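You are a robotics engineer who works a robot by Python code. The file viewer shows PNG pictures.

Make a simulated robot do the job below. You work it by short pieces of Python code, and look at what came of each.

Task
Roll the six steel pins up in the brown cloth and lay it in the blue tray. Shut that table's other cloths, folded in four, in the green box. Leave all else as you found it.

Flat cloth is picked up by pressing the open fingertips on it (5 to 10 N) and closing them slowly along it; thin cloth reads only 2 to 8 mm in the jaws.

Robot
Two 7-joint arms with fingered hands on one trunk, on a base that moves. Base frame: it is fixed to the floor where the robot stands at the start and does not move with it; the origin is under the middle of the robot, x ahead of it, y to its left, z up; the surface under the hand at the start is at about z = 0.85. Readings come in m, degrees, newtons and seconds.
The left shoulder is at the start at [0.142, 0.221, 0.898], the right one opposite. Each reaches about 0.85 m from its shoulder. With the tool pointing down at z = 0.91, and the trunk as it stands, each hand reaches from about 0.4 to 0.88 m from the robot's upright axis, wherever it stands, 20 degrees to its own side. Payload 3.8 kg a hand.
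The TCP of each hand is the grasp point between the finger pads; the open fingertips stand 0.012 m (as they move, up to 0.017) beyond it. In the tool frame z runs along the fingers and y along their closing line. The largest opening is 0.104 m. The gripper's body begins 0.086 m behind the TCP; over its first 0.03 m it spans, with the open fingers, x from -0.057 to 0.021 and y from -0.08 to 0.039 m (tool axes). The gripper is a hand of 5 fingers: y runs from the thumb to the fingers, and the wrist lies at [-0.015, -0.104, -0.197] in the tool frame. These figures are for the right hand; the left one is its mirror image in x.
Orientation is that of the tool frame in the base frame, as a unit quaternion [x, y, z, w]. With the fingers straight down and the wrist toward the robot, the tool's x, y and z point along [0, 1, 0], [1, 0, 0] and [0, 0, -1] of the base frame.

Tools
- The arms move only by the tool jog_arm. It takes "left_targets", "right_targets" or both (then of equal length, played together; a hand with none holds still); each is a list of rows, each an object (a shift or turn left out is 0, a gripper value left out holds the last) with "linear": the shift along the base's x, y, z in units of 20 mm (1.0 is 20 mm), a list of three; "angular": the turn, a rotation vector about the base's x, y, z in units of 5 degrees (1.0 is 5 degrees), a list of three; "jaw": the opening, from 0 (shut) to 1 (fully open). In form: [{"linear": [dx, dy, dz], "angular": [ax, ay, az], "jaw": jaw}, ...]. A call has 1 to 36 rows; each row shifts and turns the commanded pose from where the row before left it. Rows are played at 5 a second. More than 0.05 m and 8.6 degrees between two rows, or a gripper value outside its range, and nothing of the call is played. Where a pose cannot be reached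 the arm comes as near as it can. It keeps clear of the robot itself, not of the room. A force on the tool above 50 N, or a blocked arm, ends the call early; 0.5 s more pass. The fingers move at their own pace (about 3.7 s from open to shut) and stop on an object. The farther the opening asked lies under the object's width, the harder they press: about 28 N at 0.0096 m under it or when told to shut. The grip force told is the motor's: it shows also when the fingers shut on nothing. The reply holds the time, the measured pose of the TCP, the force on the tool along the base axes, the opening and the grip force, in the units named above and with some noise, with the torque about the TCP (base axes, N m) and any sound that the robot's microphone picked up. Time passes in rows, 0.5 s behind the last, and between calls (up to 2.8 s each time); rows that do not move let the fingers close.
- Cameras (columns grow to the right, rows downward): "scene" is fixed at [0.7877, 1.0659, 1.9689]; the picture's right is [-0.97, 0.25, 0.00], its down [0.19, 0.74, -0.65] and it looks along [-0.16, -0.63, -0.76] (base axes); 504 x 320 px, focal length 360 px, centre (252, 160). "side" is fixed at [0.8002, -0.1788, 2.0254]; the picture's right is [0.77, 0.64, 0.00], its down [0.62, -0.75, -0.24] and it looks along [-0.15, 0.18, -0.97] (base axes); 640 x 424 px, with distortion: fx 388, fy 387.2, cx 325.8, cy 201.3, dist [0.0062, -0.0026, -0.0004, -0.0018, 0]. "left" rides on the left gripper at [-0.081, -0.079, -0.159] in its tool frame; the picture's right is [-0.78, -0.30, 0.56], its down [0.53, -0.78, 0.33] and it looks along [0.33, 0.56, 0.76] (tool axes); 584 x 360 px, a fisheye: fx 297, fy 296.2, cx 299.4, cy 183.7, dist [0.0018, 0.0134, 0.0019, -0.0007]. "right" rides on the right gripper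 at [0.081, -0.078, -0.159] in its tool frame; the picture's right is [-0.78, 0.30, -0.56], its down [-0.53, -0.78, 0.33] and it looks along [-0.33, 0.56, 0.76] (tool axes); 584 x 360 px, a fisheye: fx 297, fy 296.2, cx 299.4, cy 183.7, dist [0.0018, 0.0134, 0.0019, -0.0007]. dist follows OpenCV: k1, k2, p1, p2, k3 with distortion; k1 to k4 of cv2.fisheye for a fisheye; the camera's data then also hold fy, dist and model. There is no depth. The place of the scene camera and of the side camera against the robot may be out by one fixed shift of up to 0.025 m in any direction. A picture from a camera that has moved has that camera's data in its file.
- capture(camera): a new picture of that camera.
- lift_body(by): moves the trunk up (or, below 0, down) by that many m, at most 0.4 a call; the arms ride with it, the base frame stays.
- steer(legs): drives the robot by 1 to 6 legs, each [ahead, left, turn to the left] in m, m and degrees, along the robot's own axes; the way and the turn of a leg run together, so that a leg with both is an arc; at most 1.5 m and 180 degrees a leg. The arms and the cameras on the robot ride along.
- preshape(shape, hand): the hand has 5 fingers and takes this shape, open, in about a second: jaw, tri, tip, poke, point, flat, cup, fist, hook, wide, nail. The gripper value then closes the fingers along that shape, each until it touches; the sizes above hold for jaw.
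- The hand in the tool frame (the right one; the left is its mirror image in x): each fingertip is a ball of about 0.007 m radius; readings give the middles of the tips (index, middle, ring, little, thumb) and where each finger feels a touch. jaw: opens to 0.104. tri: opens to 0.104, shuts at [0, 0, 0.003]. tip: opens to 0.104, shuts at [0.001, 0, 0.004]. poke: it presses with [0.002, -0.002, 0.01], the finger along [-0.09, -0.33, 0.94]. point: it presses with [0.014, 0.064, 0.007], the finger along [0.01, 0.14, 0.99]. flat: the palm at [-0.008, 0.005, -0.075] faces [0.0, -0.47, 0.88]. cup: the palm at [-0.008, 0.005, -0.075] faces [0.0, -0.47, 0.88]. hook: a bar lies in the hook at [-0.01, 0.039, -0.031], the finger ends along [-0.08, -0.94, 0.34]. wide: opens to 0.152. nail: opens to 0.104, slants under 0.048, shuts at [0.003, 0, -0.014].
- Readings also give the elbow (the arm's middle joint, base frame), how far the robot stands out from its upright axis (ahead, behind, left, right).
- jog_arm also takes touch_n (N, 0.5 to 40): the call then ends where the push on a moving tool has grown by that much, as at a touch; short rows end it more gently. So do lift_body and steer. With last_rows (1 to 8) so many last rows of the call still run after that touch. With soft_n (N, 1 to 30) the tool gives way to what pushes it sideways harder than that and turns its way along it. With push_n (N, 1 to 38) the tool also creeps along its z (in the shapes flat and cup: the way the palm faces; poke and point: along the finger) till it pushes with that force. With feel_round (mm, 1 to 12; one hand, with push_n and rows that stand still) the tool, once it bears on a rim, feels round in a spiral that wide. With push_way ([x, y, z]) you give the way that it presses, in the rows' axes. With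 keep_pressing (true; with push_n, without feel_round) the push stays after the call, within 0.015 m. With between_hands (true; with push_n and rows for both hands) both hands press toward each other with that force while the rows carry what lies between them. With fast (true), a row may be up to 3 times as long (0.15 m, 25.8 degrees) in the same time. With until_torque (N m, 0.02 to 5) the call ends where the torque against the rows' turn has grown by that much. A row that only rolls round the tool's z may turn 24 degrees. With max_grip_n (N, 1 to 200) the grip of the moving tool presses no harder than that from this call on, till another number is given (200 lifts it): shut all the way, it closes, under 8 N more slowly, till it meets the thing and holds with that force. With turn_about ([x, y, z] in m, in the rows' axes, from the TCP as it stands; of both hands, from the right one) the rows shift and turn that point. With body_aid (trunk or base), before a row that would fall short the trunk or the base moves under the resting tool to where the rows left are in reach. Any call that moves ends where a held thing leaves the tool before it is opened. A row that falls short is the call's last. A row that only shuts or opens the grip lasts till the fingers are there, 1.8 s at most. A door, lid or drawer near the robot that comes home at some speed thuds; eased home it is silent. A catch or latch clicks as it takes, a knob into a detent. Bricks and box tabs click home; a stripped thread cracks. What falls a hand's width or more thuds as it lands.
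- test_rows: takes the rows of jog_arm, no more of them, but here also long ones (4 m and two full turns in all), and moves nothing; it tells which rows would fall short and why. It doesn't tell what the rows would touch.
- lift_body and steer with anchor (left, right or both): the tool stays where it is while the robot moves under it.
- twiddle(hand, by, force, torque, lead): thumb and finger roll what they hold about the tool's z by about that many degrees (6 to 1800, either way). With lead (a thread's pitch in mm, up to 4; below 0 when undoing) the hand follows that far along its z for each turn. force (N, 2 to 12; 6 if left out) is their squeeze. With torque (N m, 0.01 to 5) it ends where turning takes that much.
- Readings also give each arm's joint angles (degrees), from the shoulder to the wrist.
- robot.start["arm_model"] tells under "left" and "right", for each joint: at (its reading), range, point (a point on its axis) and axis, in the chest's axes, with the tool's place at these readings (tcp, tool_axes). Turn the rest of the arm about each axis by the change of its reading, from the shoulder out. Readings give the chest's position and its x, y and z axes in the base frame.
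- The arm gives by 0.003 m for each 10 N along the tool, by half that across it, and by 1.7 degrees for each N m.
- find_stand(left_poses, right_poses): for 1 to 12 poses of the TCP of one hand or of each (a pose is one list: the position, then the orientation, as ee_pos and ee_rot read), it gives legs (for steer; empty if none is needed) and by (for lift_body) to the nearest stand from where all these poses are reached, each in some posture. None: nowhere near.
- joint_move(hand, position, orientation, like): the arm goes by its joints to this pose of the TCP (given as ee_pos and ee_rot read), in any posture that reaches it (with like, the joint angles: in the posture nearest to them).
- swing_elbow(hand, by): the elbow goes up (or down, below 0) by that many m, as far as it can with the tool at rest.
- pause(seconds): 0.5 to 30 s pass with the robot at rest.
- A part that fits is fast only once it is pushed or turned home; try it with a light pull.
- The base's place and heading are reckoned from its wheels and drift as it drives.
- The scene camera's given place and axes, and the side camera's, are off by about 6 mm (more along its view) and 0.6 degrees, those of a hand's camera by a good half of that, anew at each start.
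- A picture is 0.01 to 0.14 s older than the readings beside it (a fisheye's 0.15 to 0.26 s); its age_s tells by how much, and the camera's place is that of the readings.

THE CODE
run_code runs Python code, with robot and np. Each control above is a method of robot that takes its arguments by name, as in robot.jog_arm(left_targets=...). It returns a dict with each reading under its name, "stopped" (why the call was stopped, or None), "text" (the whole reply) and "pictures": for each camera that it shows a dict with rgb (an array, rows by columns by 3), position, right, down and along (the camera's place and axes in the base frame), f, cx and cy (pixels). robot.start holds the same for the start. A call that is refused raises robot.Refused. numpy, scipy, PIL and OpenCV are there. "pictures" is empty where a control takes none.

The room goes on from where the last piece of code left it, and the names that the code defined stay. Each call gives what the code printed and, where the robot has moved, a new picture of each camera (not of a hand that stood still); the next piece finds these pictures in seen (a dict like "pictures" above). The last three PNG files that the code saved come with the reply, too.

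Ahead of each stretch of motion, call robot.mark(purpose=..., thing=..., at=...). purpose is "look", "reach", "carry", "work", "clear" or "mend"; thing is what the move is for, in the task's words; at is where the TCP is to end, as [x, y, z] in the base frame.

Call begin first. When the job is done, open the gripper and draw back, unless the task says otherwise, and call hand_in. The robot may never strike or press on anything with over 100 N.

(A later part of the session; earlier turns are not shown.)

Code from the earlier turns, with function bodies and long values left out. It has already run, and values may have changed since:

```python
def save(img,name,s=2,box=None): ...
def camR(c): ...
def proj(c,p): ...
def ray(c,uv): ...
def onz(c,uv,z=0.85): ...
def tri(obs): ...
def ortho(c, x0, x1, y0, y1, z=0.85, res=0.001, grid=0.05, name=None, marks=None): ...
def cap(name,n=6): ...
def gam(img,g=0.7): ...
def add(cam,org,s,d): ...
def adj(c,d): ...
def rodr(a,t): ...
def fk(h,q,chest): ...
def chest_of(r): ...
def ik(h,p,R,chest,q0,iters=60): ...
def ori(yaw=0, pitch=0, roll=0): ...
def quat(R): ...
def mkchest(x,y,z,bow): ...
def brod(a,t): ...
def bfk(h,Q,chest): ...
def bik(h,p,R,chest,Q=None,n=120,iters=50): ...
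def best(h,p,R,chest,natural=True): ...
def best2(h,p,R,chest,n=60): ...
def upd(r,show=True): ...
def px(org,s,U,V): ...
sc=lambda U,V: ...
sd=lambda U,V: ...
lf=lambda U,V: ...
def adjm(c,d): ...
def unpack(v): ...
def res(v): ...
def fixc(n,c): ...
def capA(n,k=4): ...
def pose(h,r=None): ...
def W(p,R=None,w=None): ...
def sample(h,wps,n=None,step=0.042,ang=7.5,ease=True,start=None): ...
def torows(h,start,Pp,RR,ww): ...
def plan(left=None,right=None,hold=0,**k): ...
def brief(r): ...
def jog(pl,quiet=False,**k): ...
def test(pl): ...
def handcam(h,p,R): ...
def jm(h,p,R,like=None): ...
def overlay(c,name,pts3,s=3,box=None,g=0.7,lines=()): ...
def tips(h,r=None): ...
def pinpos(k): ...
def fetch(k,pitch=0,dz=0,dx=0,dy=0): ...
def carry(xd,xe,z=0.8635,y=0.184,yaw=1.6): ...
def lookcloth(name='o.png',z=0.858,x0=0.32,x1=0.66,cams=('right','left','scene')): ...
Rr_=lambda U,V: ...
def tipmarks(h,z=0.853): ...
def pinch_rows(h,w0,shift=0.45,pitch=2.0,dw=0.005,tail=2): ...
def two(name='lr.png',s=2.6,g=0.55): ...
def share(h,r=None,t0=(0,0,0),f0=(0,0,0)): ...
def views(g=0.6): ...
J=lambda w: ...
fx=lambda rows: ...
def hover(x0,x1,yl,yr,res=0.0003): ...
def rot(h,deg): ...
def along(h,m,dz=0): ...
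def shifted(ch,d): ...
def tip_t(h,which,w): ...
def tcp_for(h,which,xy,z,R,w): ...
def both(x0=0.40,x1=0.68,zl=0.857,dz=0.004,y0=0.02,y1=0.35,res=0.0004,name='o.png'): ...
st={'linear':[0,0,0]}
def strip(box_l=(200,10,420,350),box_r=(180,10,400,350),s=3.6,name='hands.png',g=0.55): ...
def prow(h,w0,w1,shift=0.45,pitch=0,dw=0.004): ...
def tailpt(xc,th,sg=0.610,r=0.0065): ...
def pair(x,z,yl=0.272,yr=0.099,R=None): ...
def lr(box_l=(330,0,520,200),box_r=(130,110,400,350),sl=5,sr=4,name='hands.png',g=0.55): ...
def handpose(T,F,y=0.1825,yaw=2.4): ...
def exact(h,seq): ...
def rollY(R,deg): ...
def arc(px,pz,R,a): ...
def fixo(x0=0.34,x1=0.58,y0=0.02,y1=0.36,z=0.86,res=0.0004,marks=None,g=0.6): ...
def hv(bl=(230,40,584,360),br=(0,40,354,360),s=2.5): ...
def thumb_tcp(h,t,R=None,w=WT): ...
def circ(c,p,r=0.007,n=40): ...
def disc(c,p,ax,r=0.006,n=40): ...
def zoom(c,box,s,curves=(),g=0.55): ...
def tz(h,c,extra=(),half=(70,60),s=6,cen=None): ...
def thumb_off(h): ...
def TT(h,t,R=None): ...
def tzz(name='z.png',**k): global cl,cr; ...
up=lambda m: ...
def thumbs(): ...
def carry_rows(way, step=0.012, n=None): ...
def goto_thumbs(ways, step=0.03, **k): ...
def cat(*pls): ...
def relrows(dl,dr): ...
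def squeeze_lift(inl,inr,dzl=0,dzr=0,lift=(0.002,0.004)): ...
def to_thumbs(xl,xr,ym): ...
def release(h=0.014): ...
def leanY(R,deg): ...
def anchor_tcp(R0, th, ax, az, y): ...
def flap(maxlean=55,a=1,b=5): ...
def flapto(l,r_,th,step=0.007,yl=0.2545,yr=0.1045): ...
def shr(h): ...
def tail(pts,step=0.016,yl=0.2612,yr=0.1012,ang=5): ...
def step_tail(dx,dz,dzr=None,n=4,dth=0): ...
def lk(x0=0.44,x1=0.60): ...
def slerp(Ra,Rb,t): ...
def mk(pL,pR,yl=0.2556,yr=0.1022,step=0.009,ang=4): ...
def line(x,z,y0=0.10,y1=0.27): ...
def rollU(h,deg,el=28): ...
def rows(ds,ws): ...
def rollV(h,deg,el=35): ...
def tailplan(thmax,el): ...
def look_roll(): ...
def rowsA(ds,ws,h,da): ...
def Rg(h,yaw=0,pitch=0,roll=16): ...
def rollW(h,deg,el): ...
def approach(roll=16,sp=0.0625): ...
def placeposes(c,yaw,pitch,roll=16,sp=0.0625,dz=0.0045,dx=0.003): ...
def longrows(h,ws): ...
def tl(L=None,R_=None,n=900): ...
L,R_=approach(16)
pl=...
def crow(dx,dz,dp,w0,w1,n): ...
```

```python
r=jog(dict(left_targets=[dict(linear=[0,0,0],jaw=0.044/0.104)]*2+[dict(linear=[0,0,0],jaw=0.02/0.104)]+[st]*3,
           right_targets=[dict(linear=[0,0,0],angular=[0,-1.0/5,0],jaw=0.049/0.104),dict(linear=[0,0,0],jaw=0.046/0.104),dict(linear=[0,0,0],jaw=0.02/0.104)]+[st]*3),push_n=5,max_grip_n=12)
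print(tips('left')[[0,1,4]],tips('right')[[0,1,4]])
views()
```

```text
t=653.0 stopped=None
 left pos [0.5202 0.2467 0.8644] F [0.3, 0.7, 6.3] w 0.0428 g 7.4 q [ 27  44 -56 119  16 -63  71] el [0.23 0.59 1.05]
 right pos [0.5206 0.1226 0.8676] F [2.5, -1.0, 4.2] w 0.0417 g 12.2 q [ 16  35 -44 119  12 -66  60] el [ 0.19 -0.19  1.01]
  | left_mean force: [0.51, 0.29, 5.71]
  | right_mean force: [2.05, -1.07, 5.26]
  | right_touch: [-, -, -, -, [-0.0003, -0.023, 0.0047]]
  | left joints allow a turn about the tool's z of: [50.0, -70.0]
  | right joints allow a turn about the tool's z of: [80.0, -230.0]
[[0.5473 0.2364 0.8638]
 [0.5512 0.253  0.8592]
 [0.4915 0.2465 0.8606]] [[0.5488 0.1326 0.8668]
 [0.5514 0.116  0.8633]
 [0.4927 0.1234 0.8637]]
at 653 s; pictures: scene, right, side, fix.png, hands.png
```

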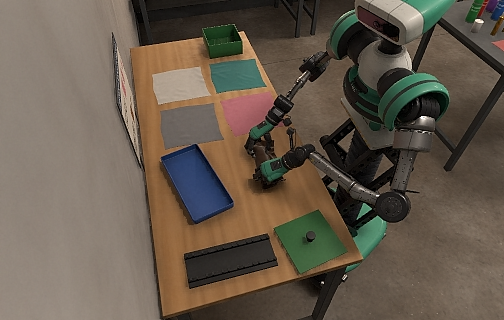

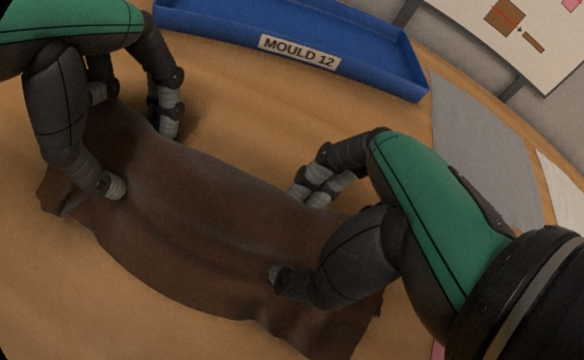

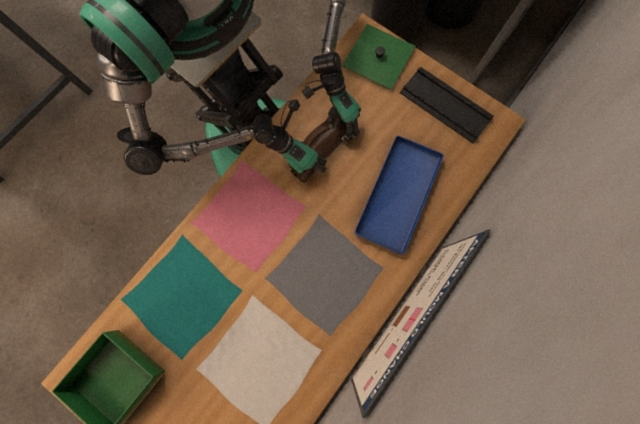

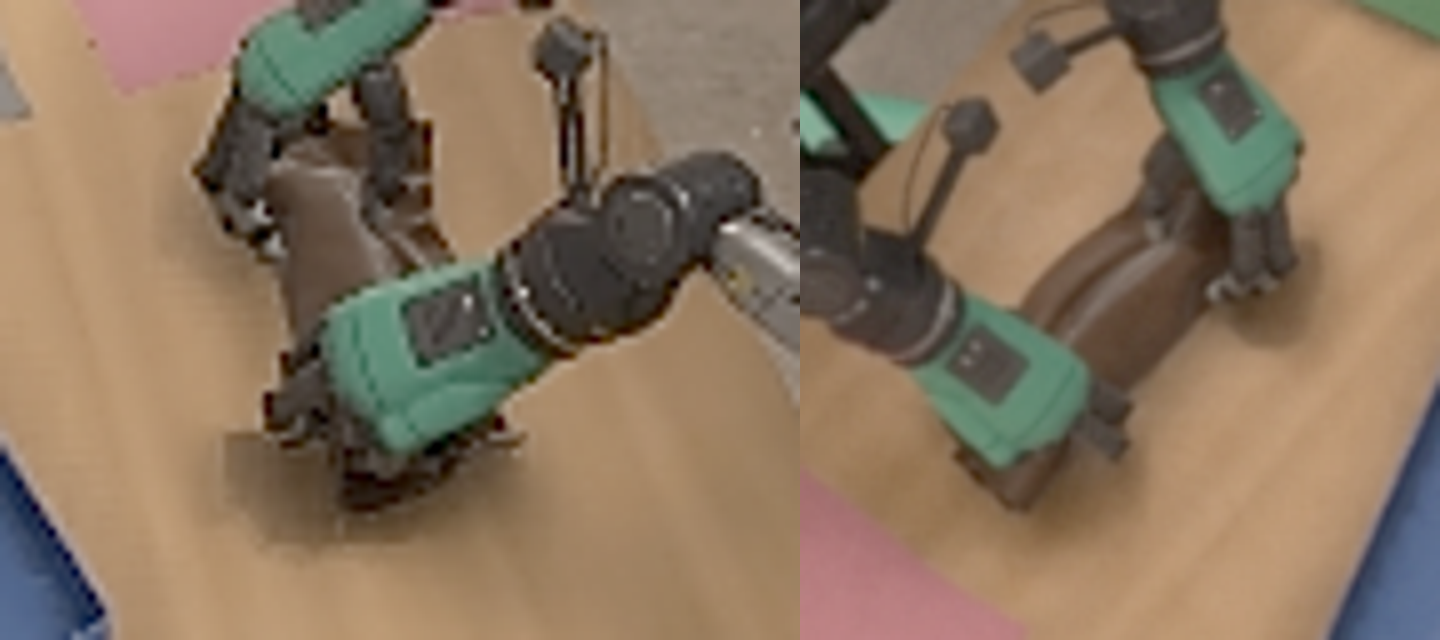

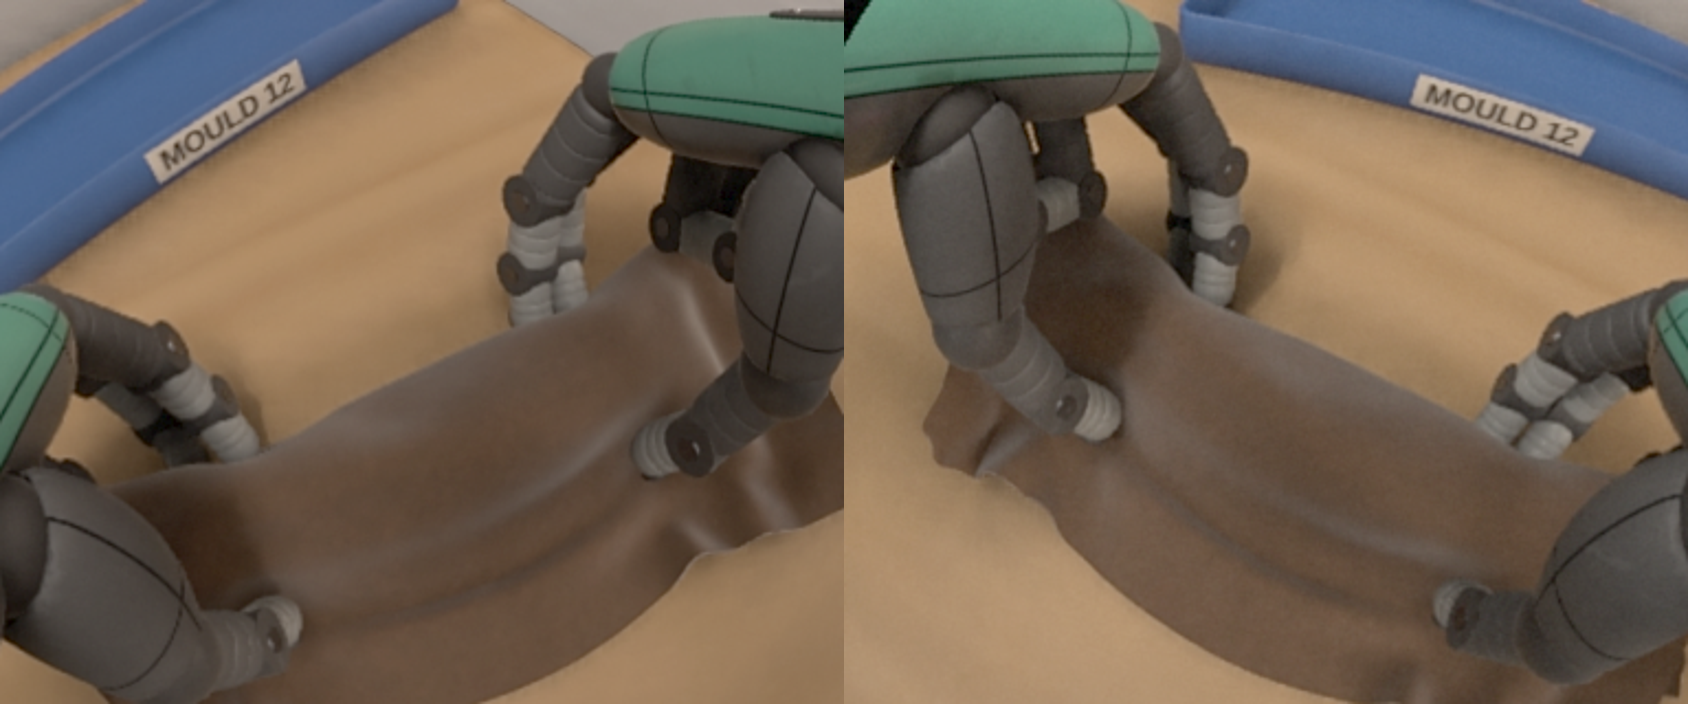

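```python
r=jog(relrows([(0,0,0.0015),(0,0,0.002),(0,0,0.002),(0,0,0.002),(0,0,0.002)]+[(0,0,0)]*4,[(0,0,0.0015),(0,0,0.002),(0,0,0.002),(0,0,0.002),(0,0,0.002)]+[(0,0,0)]*4))
print(tips('left')[[0,1,4]],tips('right')[[0,1,4]])
views()
```

```text
t=658.5 stopped=None
 left pos [0.5203 0.2468 0.8729] F [1.6, 0.5, 3.9] w 0.0290 g 11.8 q [ 28  44 -56 120  17 -64  71] el [0.23 0.59 1.05]
 right pos [0.5209 0.1232 0.8773] F [1.8, -0.5, 4.6] w 0.0256 g 4.6 q [ 17  35 -43 120  12 -68  59] el [ 0.2  -0.19  1.01]
  | left_mean force: [0.89, 0.14, 3.35]
  | right_mean force: [1.13, 0.01, 2.88]
  | right_touch: [-, [-0.0125, 0.0176, 0.0116], -, -, [-0.002, -0.0148, 0.0085]]
  | left joints allow a turn about the tool's z of: [50.0, -70.0]
  | right joints allow a turn about the tool's z of: [70.0, -230.0]
[[0.5392 0.2379 0.8727]
 [0.5447 0.2546 0.8681]
 [0.502  0.2455 0.8701]] [[0.5408 0.133  0.8764]
 [0.5412 0.117  0.8721]
 [0.503  0.1236 0.875 ]]
at 659 s; pictures: scene, right, left, side, fix.png, hands.png
```

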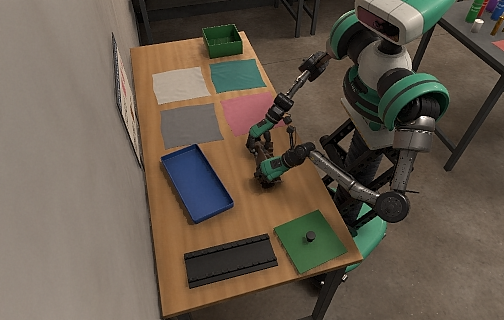

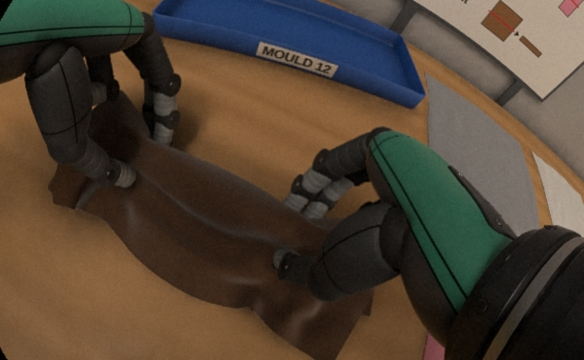

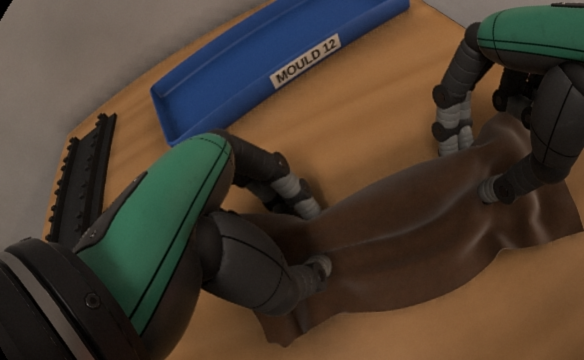

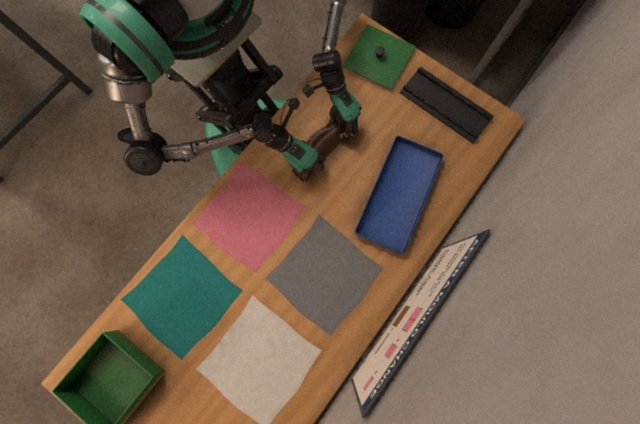

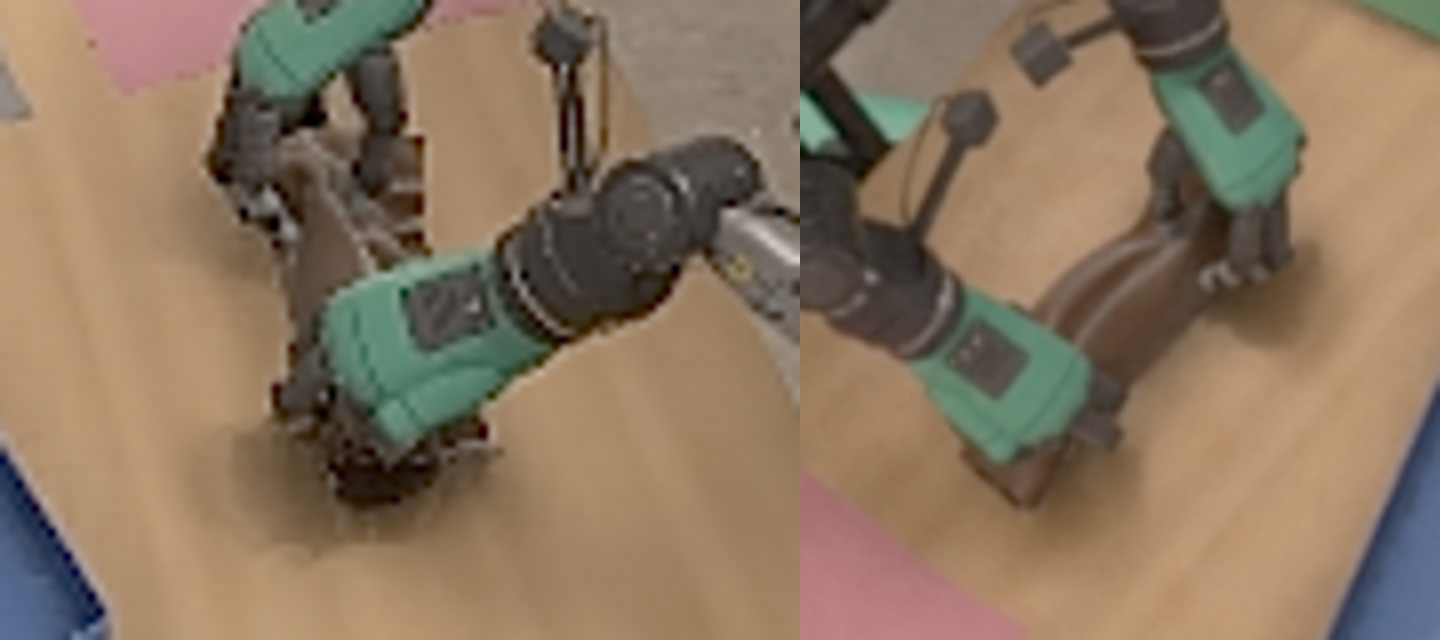

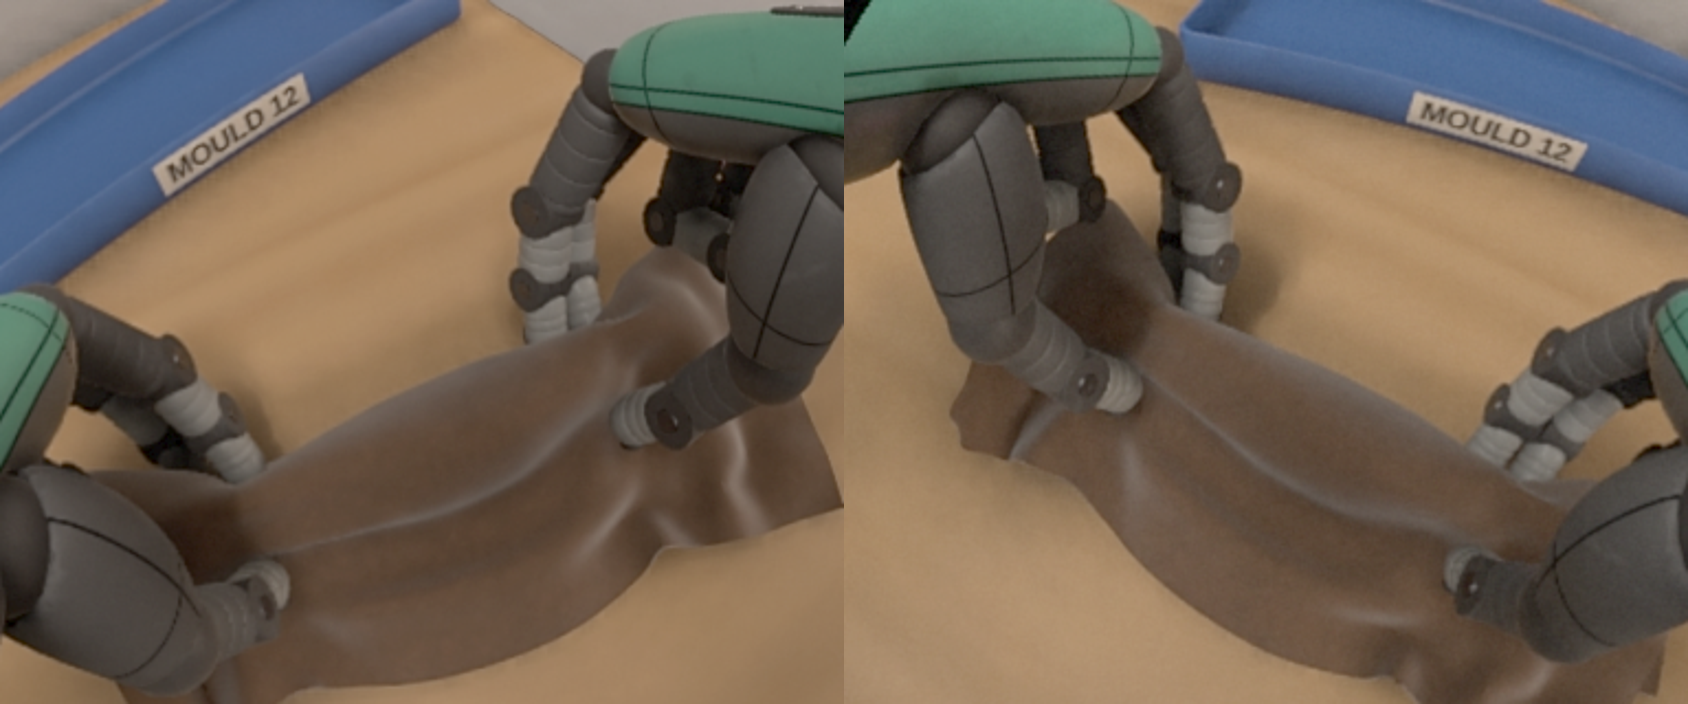

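```python
rw=[dict(linear=[0,0,0.1],jaw=0.0)]+[dict(linear=[0,0,0.1])]*3+[st]*4
r=jog(dict(left_targets=rw,right_targets=rw),max_grip_n=14)
print(tips('left')[[0,1,4]],tips('right')[[0,1,4]])
views()
```

```text
t=663.7 stopped=None
 left pos [0.5202 0.2465 0.8807] F [1.2, -0.2, 5.1] w 0.0158 g 9.1 q [ 28  45 -55 121  17 -65  70] el [0.23 0.59 1.05]
 right pos [0.5203 0.123  0.883 ] F [1.5, 0.5, 1.2] w 0.0198 g 4.4 q [ 17  35 -43 121  13 -69  59] el [ 0.2  -0.19  1.01]
  | left_mean force: [0.82, -0.01, 4.5]
  | right_mean force: [1.35, 0.33, 1.02]
  | right_touch: [-, -, -, -, [0.0005, -0.009, 0.0069]]
  | left joints allow a turn about the tool's z of: [50.0, -110.0]
  | right joints allow a turn about the tool's z of: [70.0, -230.0]
[[0.5307 0.2377 0.8801]
 [0.5375 0.2542 0.8745]
 [0.5109 0.244  0.8801]] [[0.5351 0.131  0.883 ]
 [0.5371 0.1165 0.8782]
 [0.5077 0.1244 0.8826]]
at 664 s; pictures: scene, right, left, side, fix.png, hands.png
```

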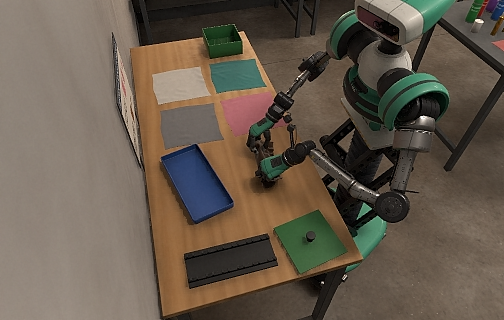

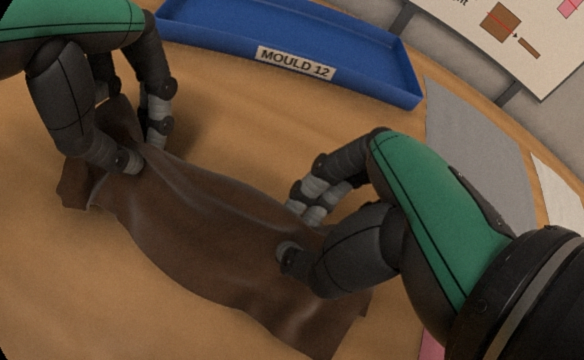

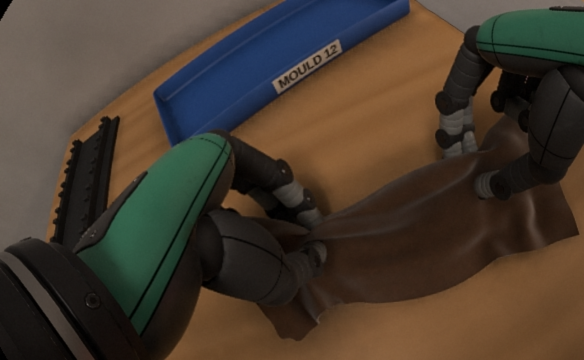

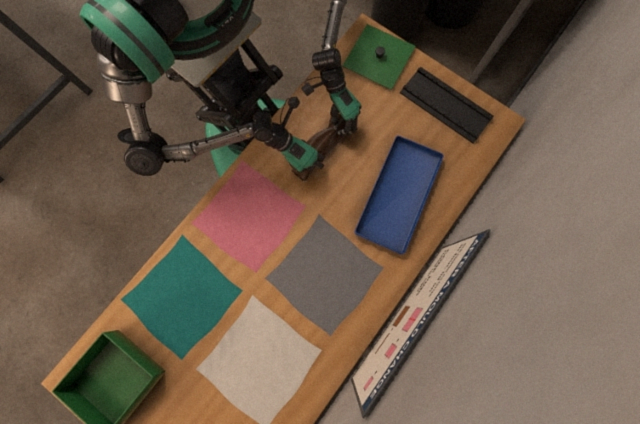

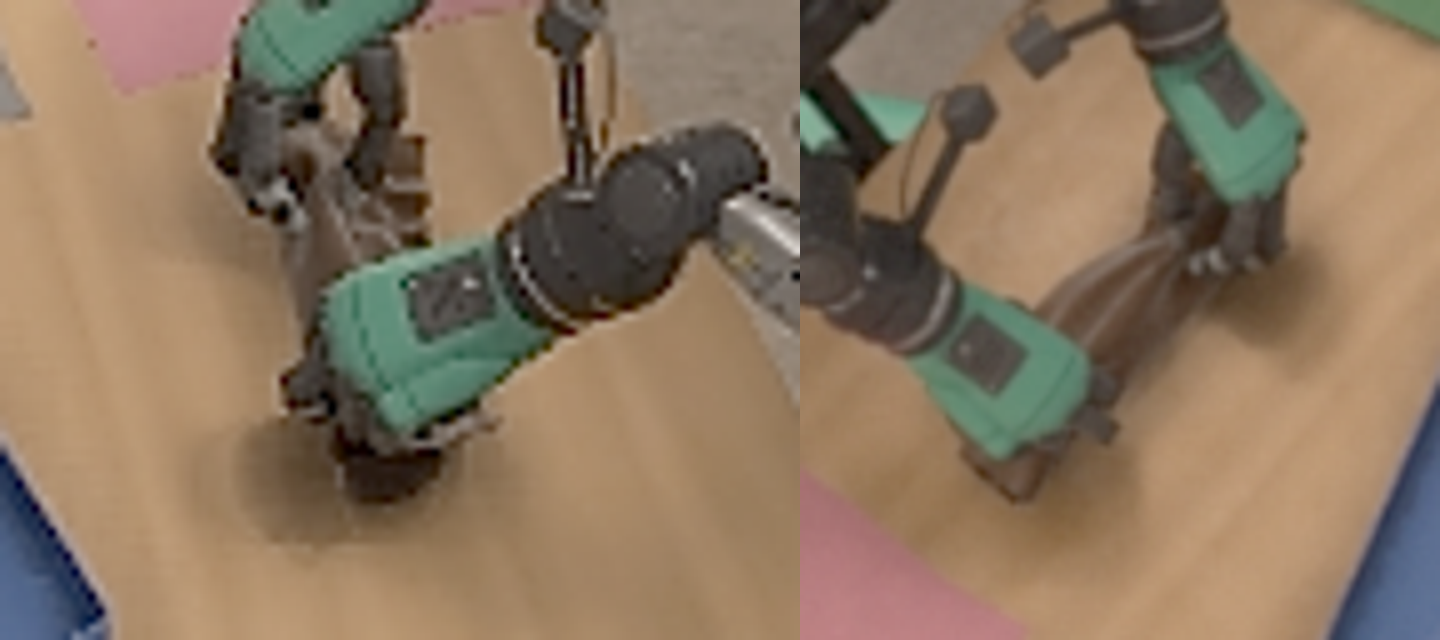

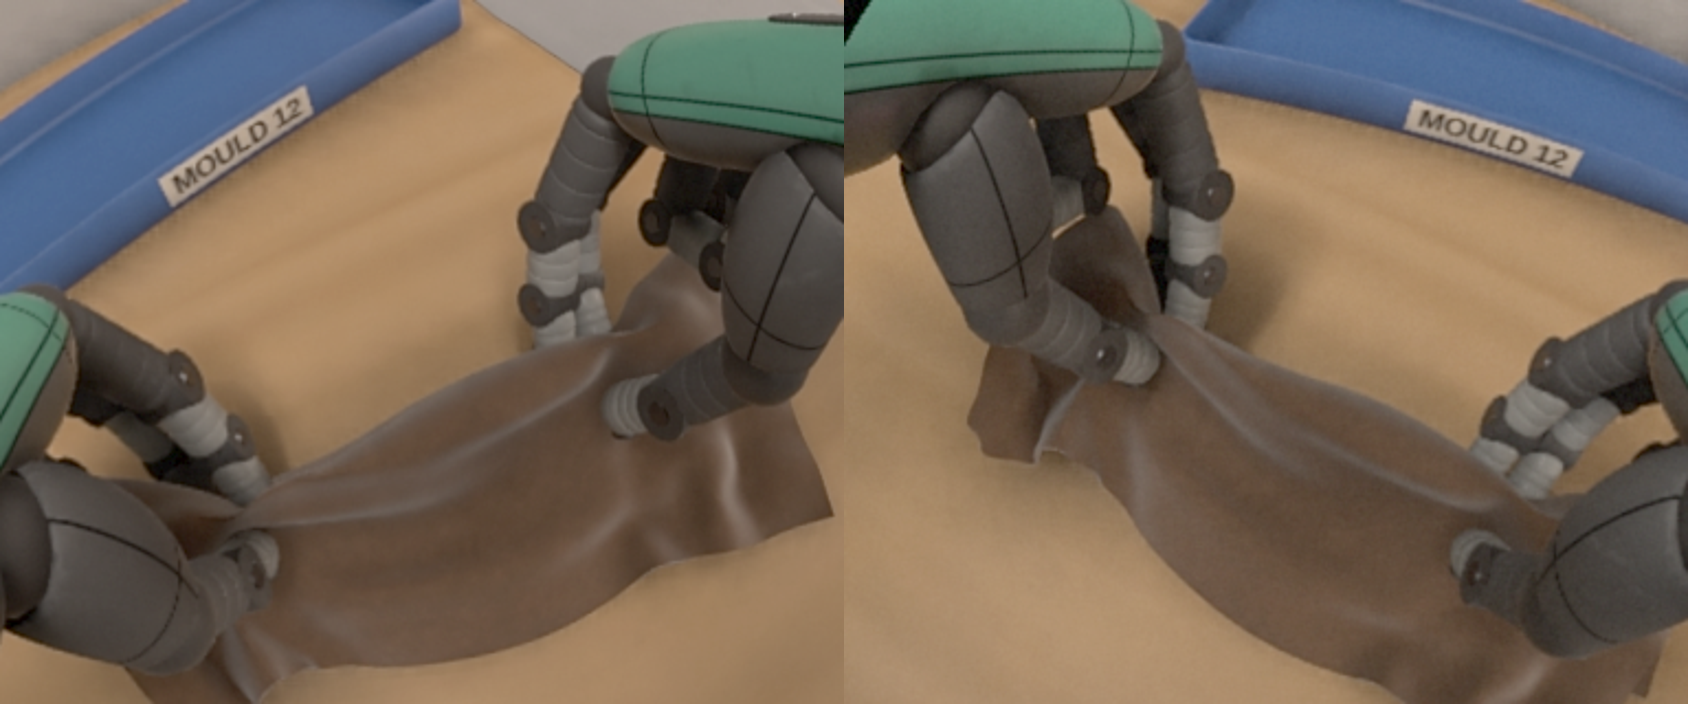

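```python
rw=[dict(linear=[0,0,0.1],jaw=0.0)]+[dict(linear=[0,0,0.1])]*2+[st]*4
rw2=[dict(linear=[0,0,0.13],jaw=0.0)]+[dict(linear=[0,0,0.13])]*2+[st]*4
r=jog(dict(left_targets=rw,right_targets=rw2),max_grip_n=18)
print(tips('left')[[0,1,4]],tips('right')[[0,1,4]])
views()
```

```text
t=668.8 stopped=None
 left pos [0.5206 0.2469 0.8848] F [0.3, -0.6, -0.6] w 0.0040 g 18.1 q [ 28  45 -55 122  18 -66  70] el [0.23 0.59 1.05]
 right pos [0.5203 0.1234 0.8904] F [1.2, 0.7, 0.4] w 0.0114 g 8.4 q [ 18  35 -42 122  14 -70  59] el [ 0.2  -0.19  1.01]
  | left_mean force: [0.71, -0.71, -0.71]
  | right_mean force: [1.25, 0.73, 0.13]
  | left joints allow a turn about the tool's z of: [50.0, -110.0]
  | right joints allow a turn about the tool's z of: [70.0, -230.0]
[[0.5287 0.2372 0.8838]
 [0.5309 0.2531 0.8784]
 [0.5146 0.2458 0.8827]] [[0.5291 0.1322 0.8905]
 [0.5297 0.1158 0.8869]
 [0.5155 0.1249 0.8913]]
at 669 s; pictures: scene, right, left, side, fix.png, hands.png
```

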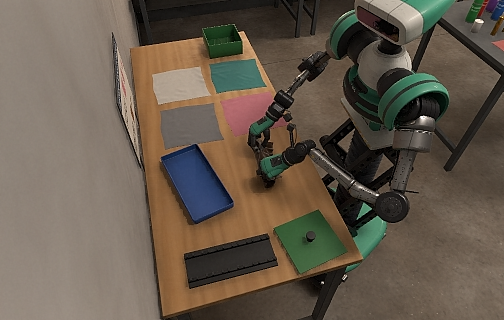

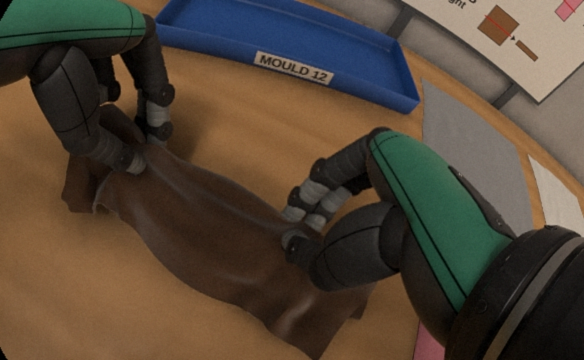

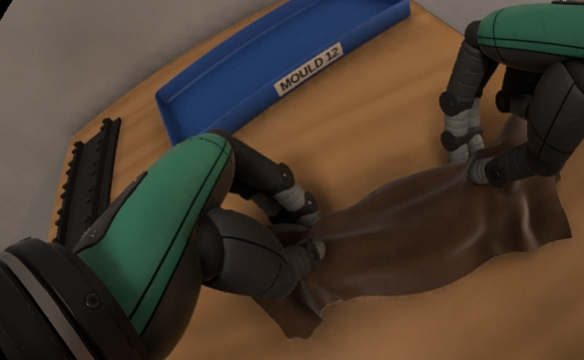

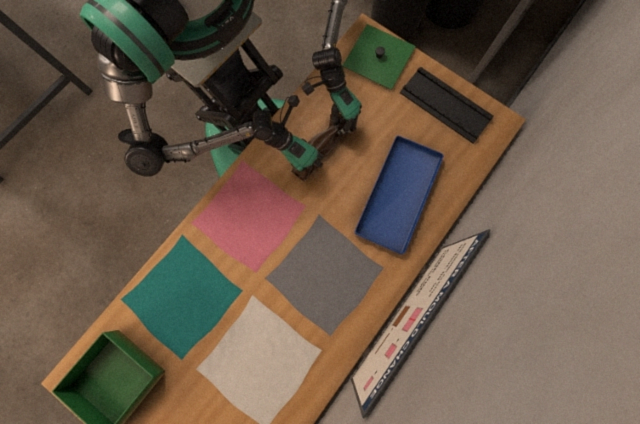

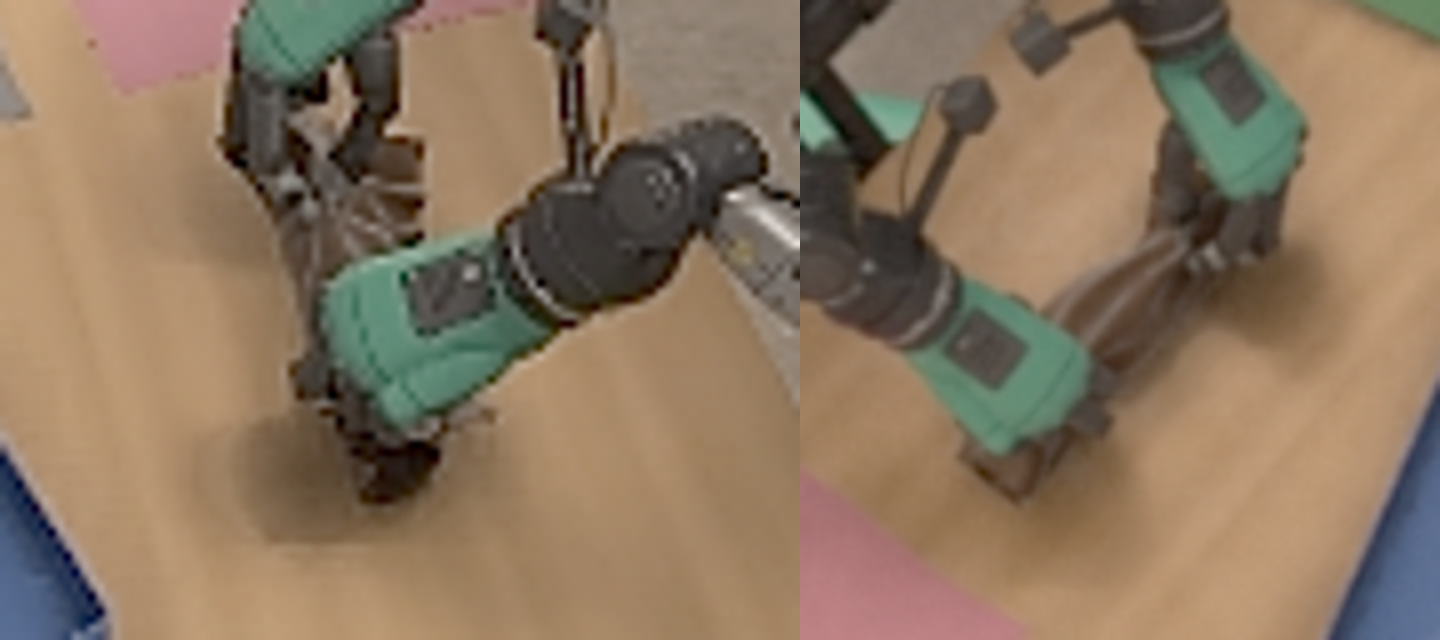

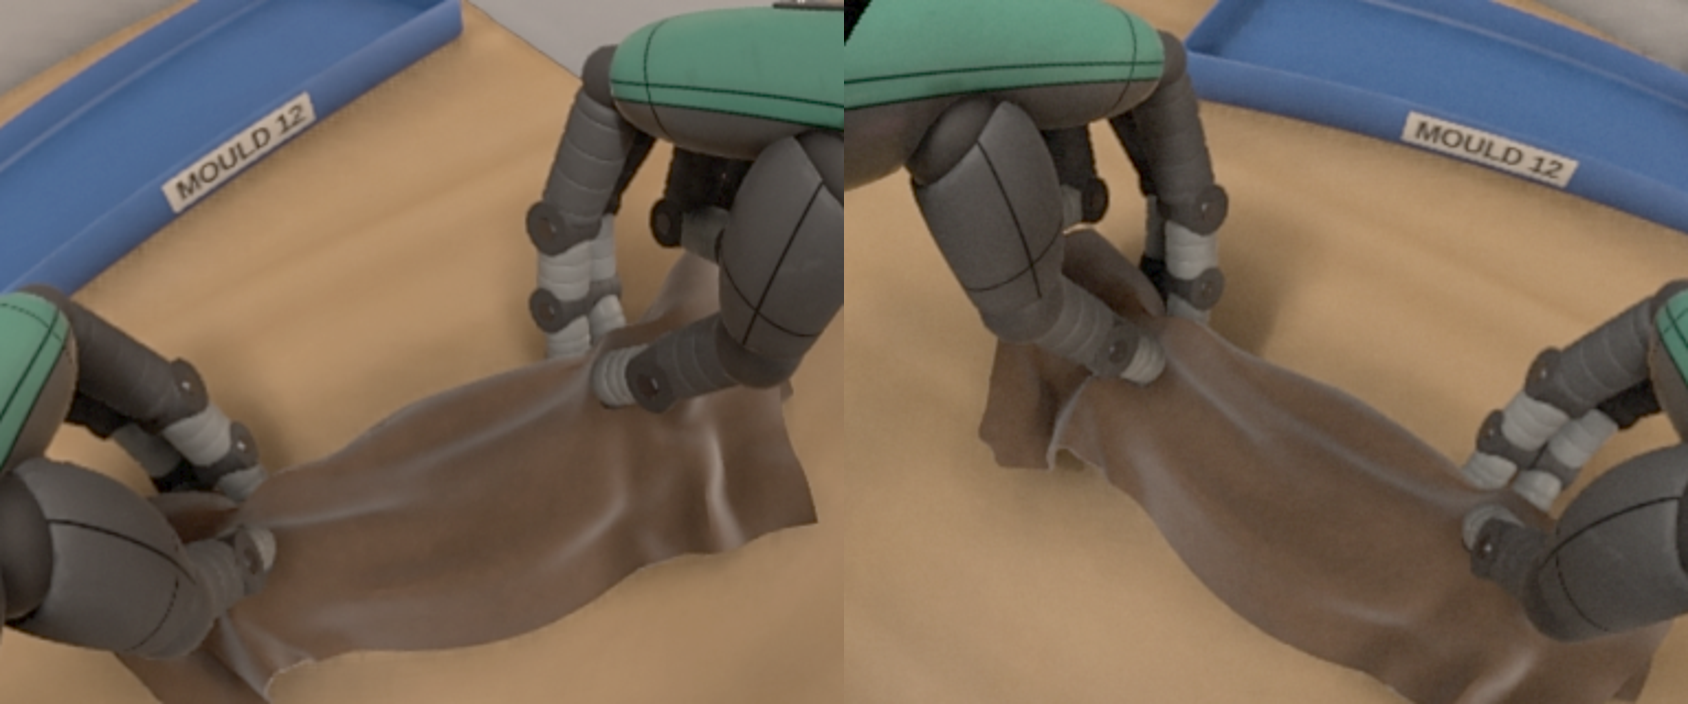

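```python
rw=[dict(linear=[0,0,0.1],jaw=0.0)]+[dict(linear=[0,0,0.125])]*2+[st]*4
r=jog(dict(left_targets=rw,right_targets=rw),max_grip_n=18)
print(tips('left')[[0,1,4]],tips('right')[[0,1,4]])
views()
```

```text
t=670.5 stopped=None
 left pos [0.5204 0.2468 0.8907] F [0.1, -0.3, -2.8] w 0.0032 g 18.1 q [ 29  45 -54 122  18 -67  70] el [0.23 0.59 1.05]
 right pos [0.5204 0.1233 0.897 ] F [1.2, 0.4, -0.1] w 0.0112 g 8.2 q [ 18  35 -42 123  14 -71  59] el [ 0.2  -0.19  1.01]
  | left_mean force: [0.02, -0.25, -2.9]
  | right_mean force: [1.0, 0.42, -0.03]
  | left joints allow a turn about the tool's z of: [230.0, -60.0]
  | right joints allow a turn about the tool's z of: [60.0, -230.0]
[[0.5284 0.2375 0.8904]
 [0.5305 0.2523 0.8845]
 [0.5144 0.2457 0.8886]] [[0.5292 0.1321 0.8971]
 [0.5298 0.1157 0.8935]
 [0.5156 0.1248 0.8979]]
at 671 s; pictures: scene, right, left, side, fix.png, hands.png
```

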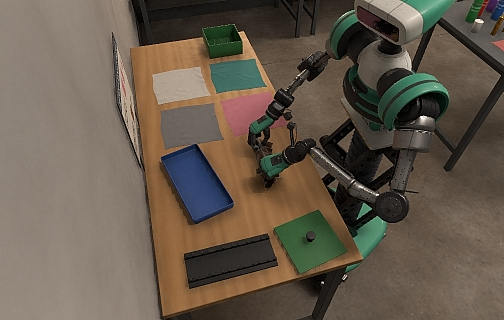

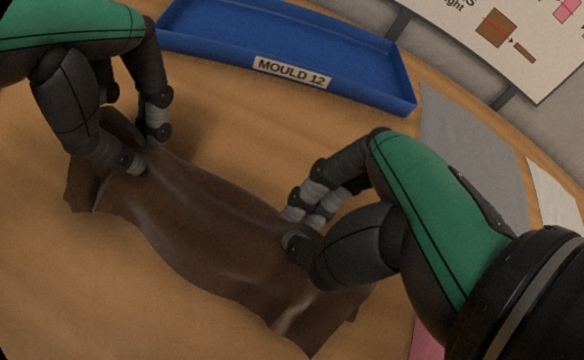

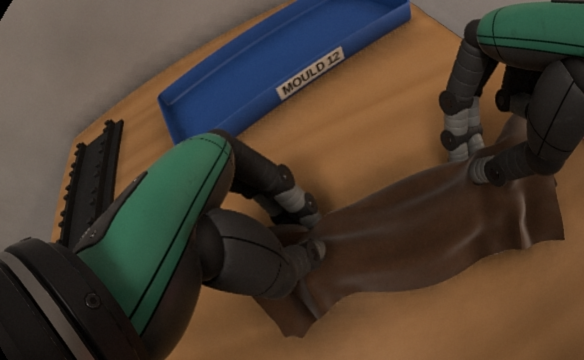

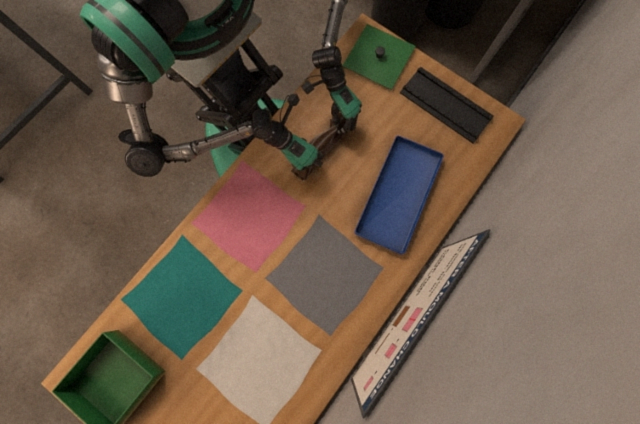

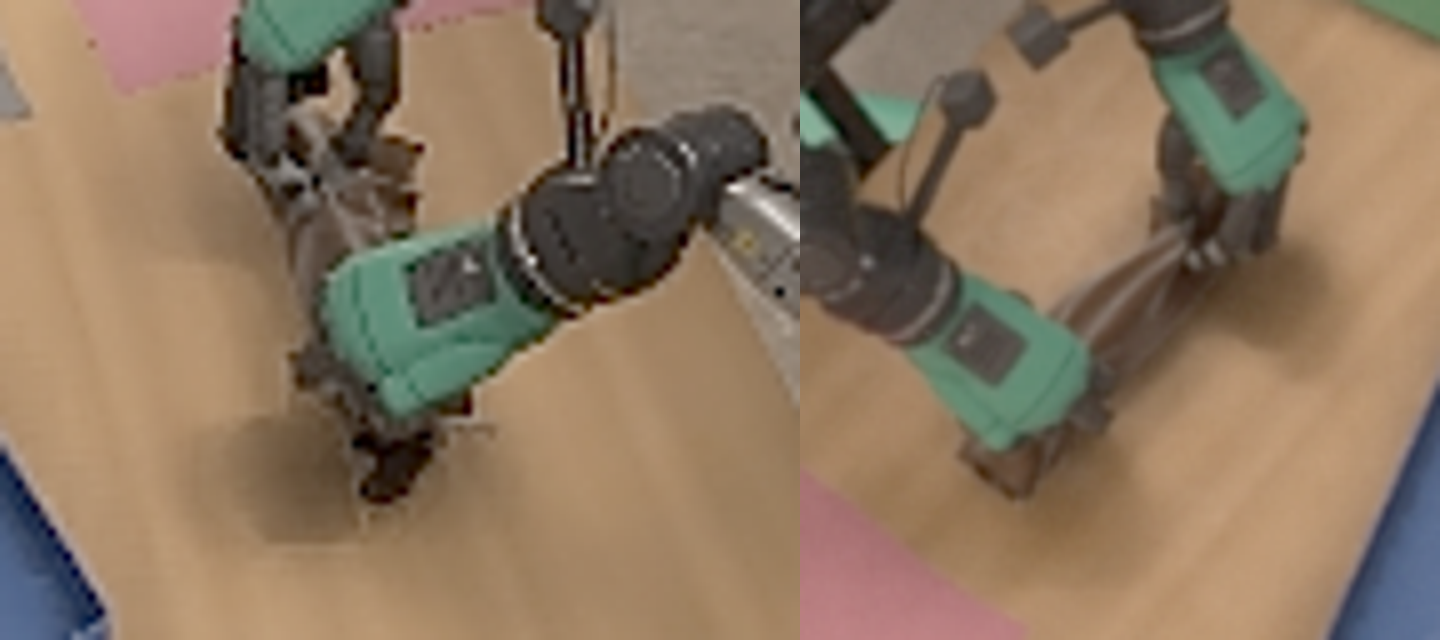

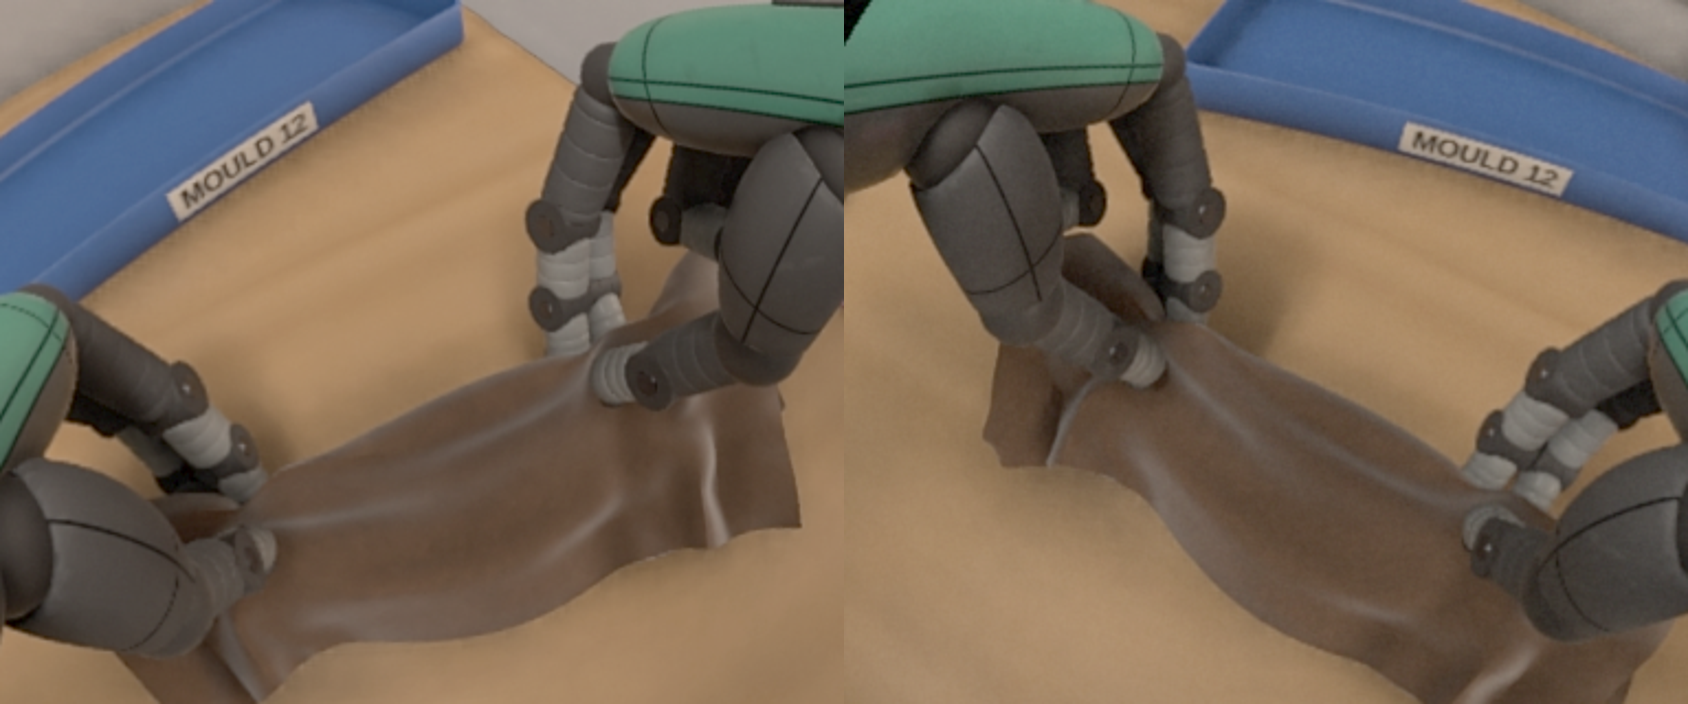

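```python
r=jog(dict(left_targets=[dict(linear=[0,0,0.035])]*3+[st]*4,right_targets=[dict(linear=[0,0,0.1],jaw=0.0)]*3+[st]*4),max_grip_n=20)
print(tips('left')[[0,1,4]],tips('right')[[0,1,4]])
views()
```

```text
t=672.4 stopped=None
 left pos [0.5205 0.2472 0.893 ] F [0.4, -0.6, -2.5] w 0.0000 g 17.8 q [ 29  45 -54 123  19 -67  70] el [0.23 0.59 1.06]
 right pos [0.5206 0.1234 0.9032] F [0.7, 0.6, -0.4] w 0.0043 g 9.2 q [ 18  35 -42 123  15 -72  59] el [ 0.2  -0.19  1.01]
  | left_mean force: [0.19, -0.82, -2.92]
  | right_mean force: [0.74, 0.44, -0.55]
  | left joints allow a turn about the tool's z of: [230.0, -60.0]
  | right joints allow a turn about the tool's z of: [60.0, -230.0]
[[0.5281 0.2375 0.8918]
 [0.5292 0.254  0.886 ]
 [0.514  0.2454 0.8909]] [[0.5285 0.133  0.9022]
 [0.5286 0.1162 0.8986]
 [0.5168 0.1248 0.9022]]
at 673 s; pictures: scene, right, left, side, fix.png, hands.png
```

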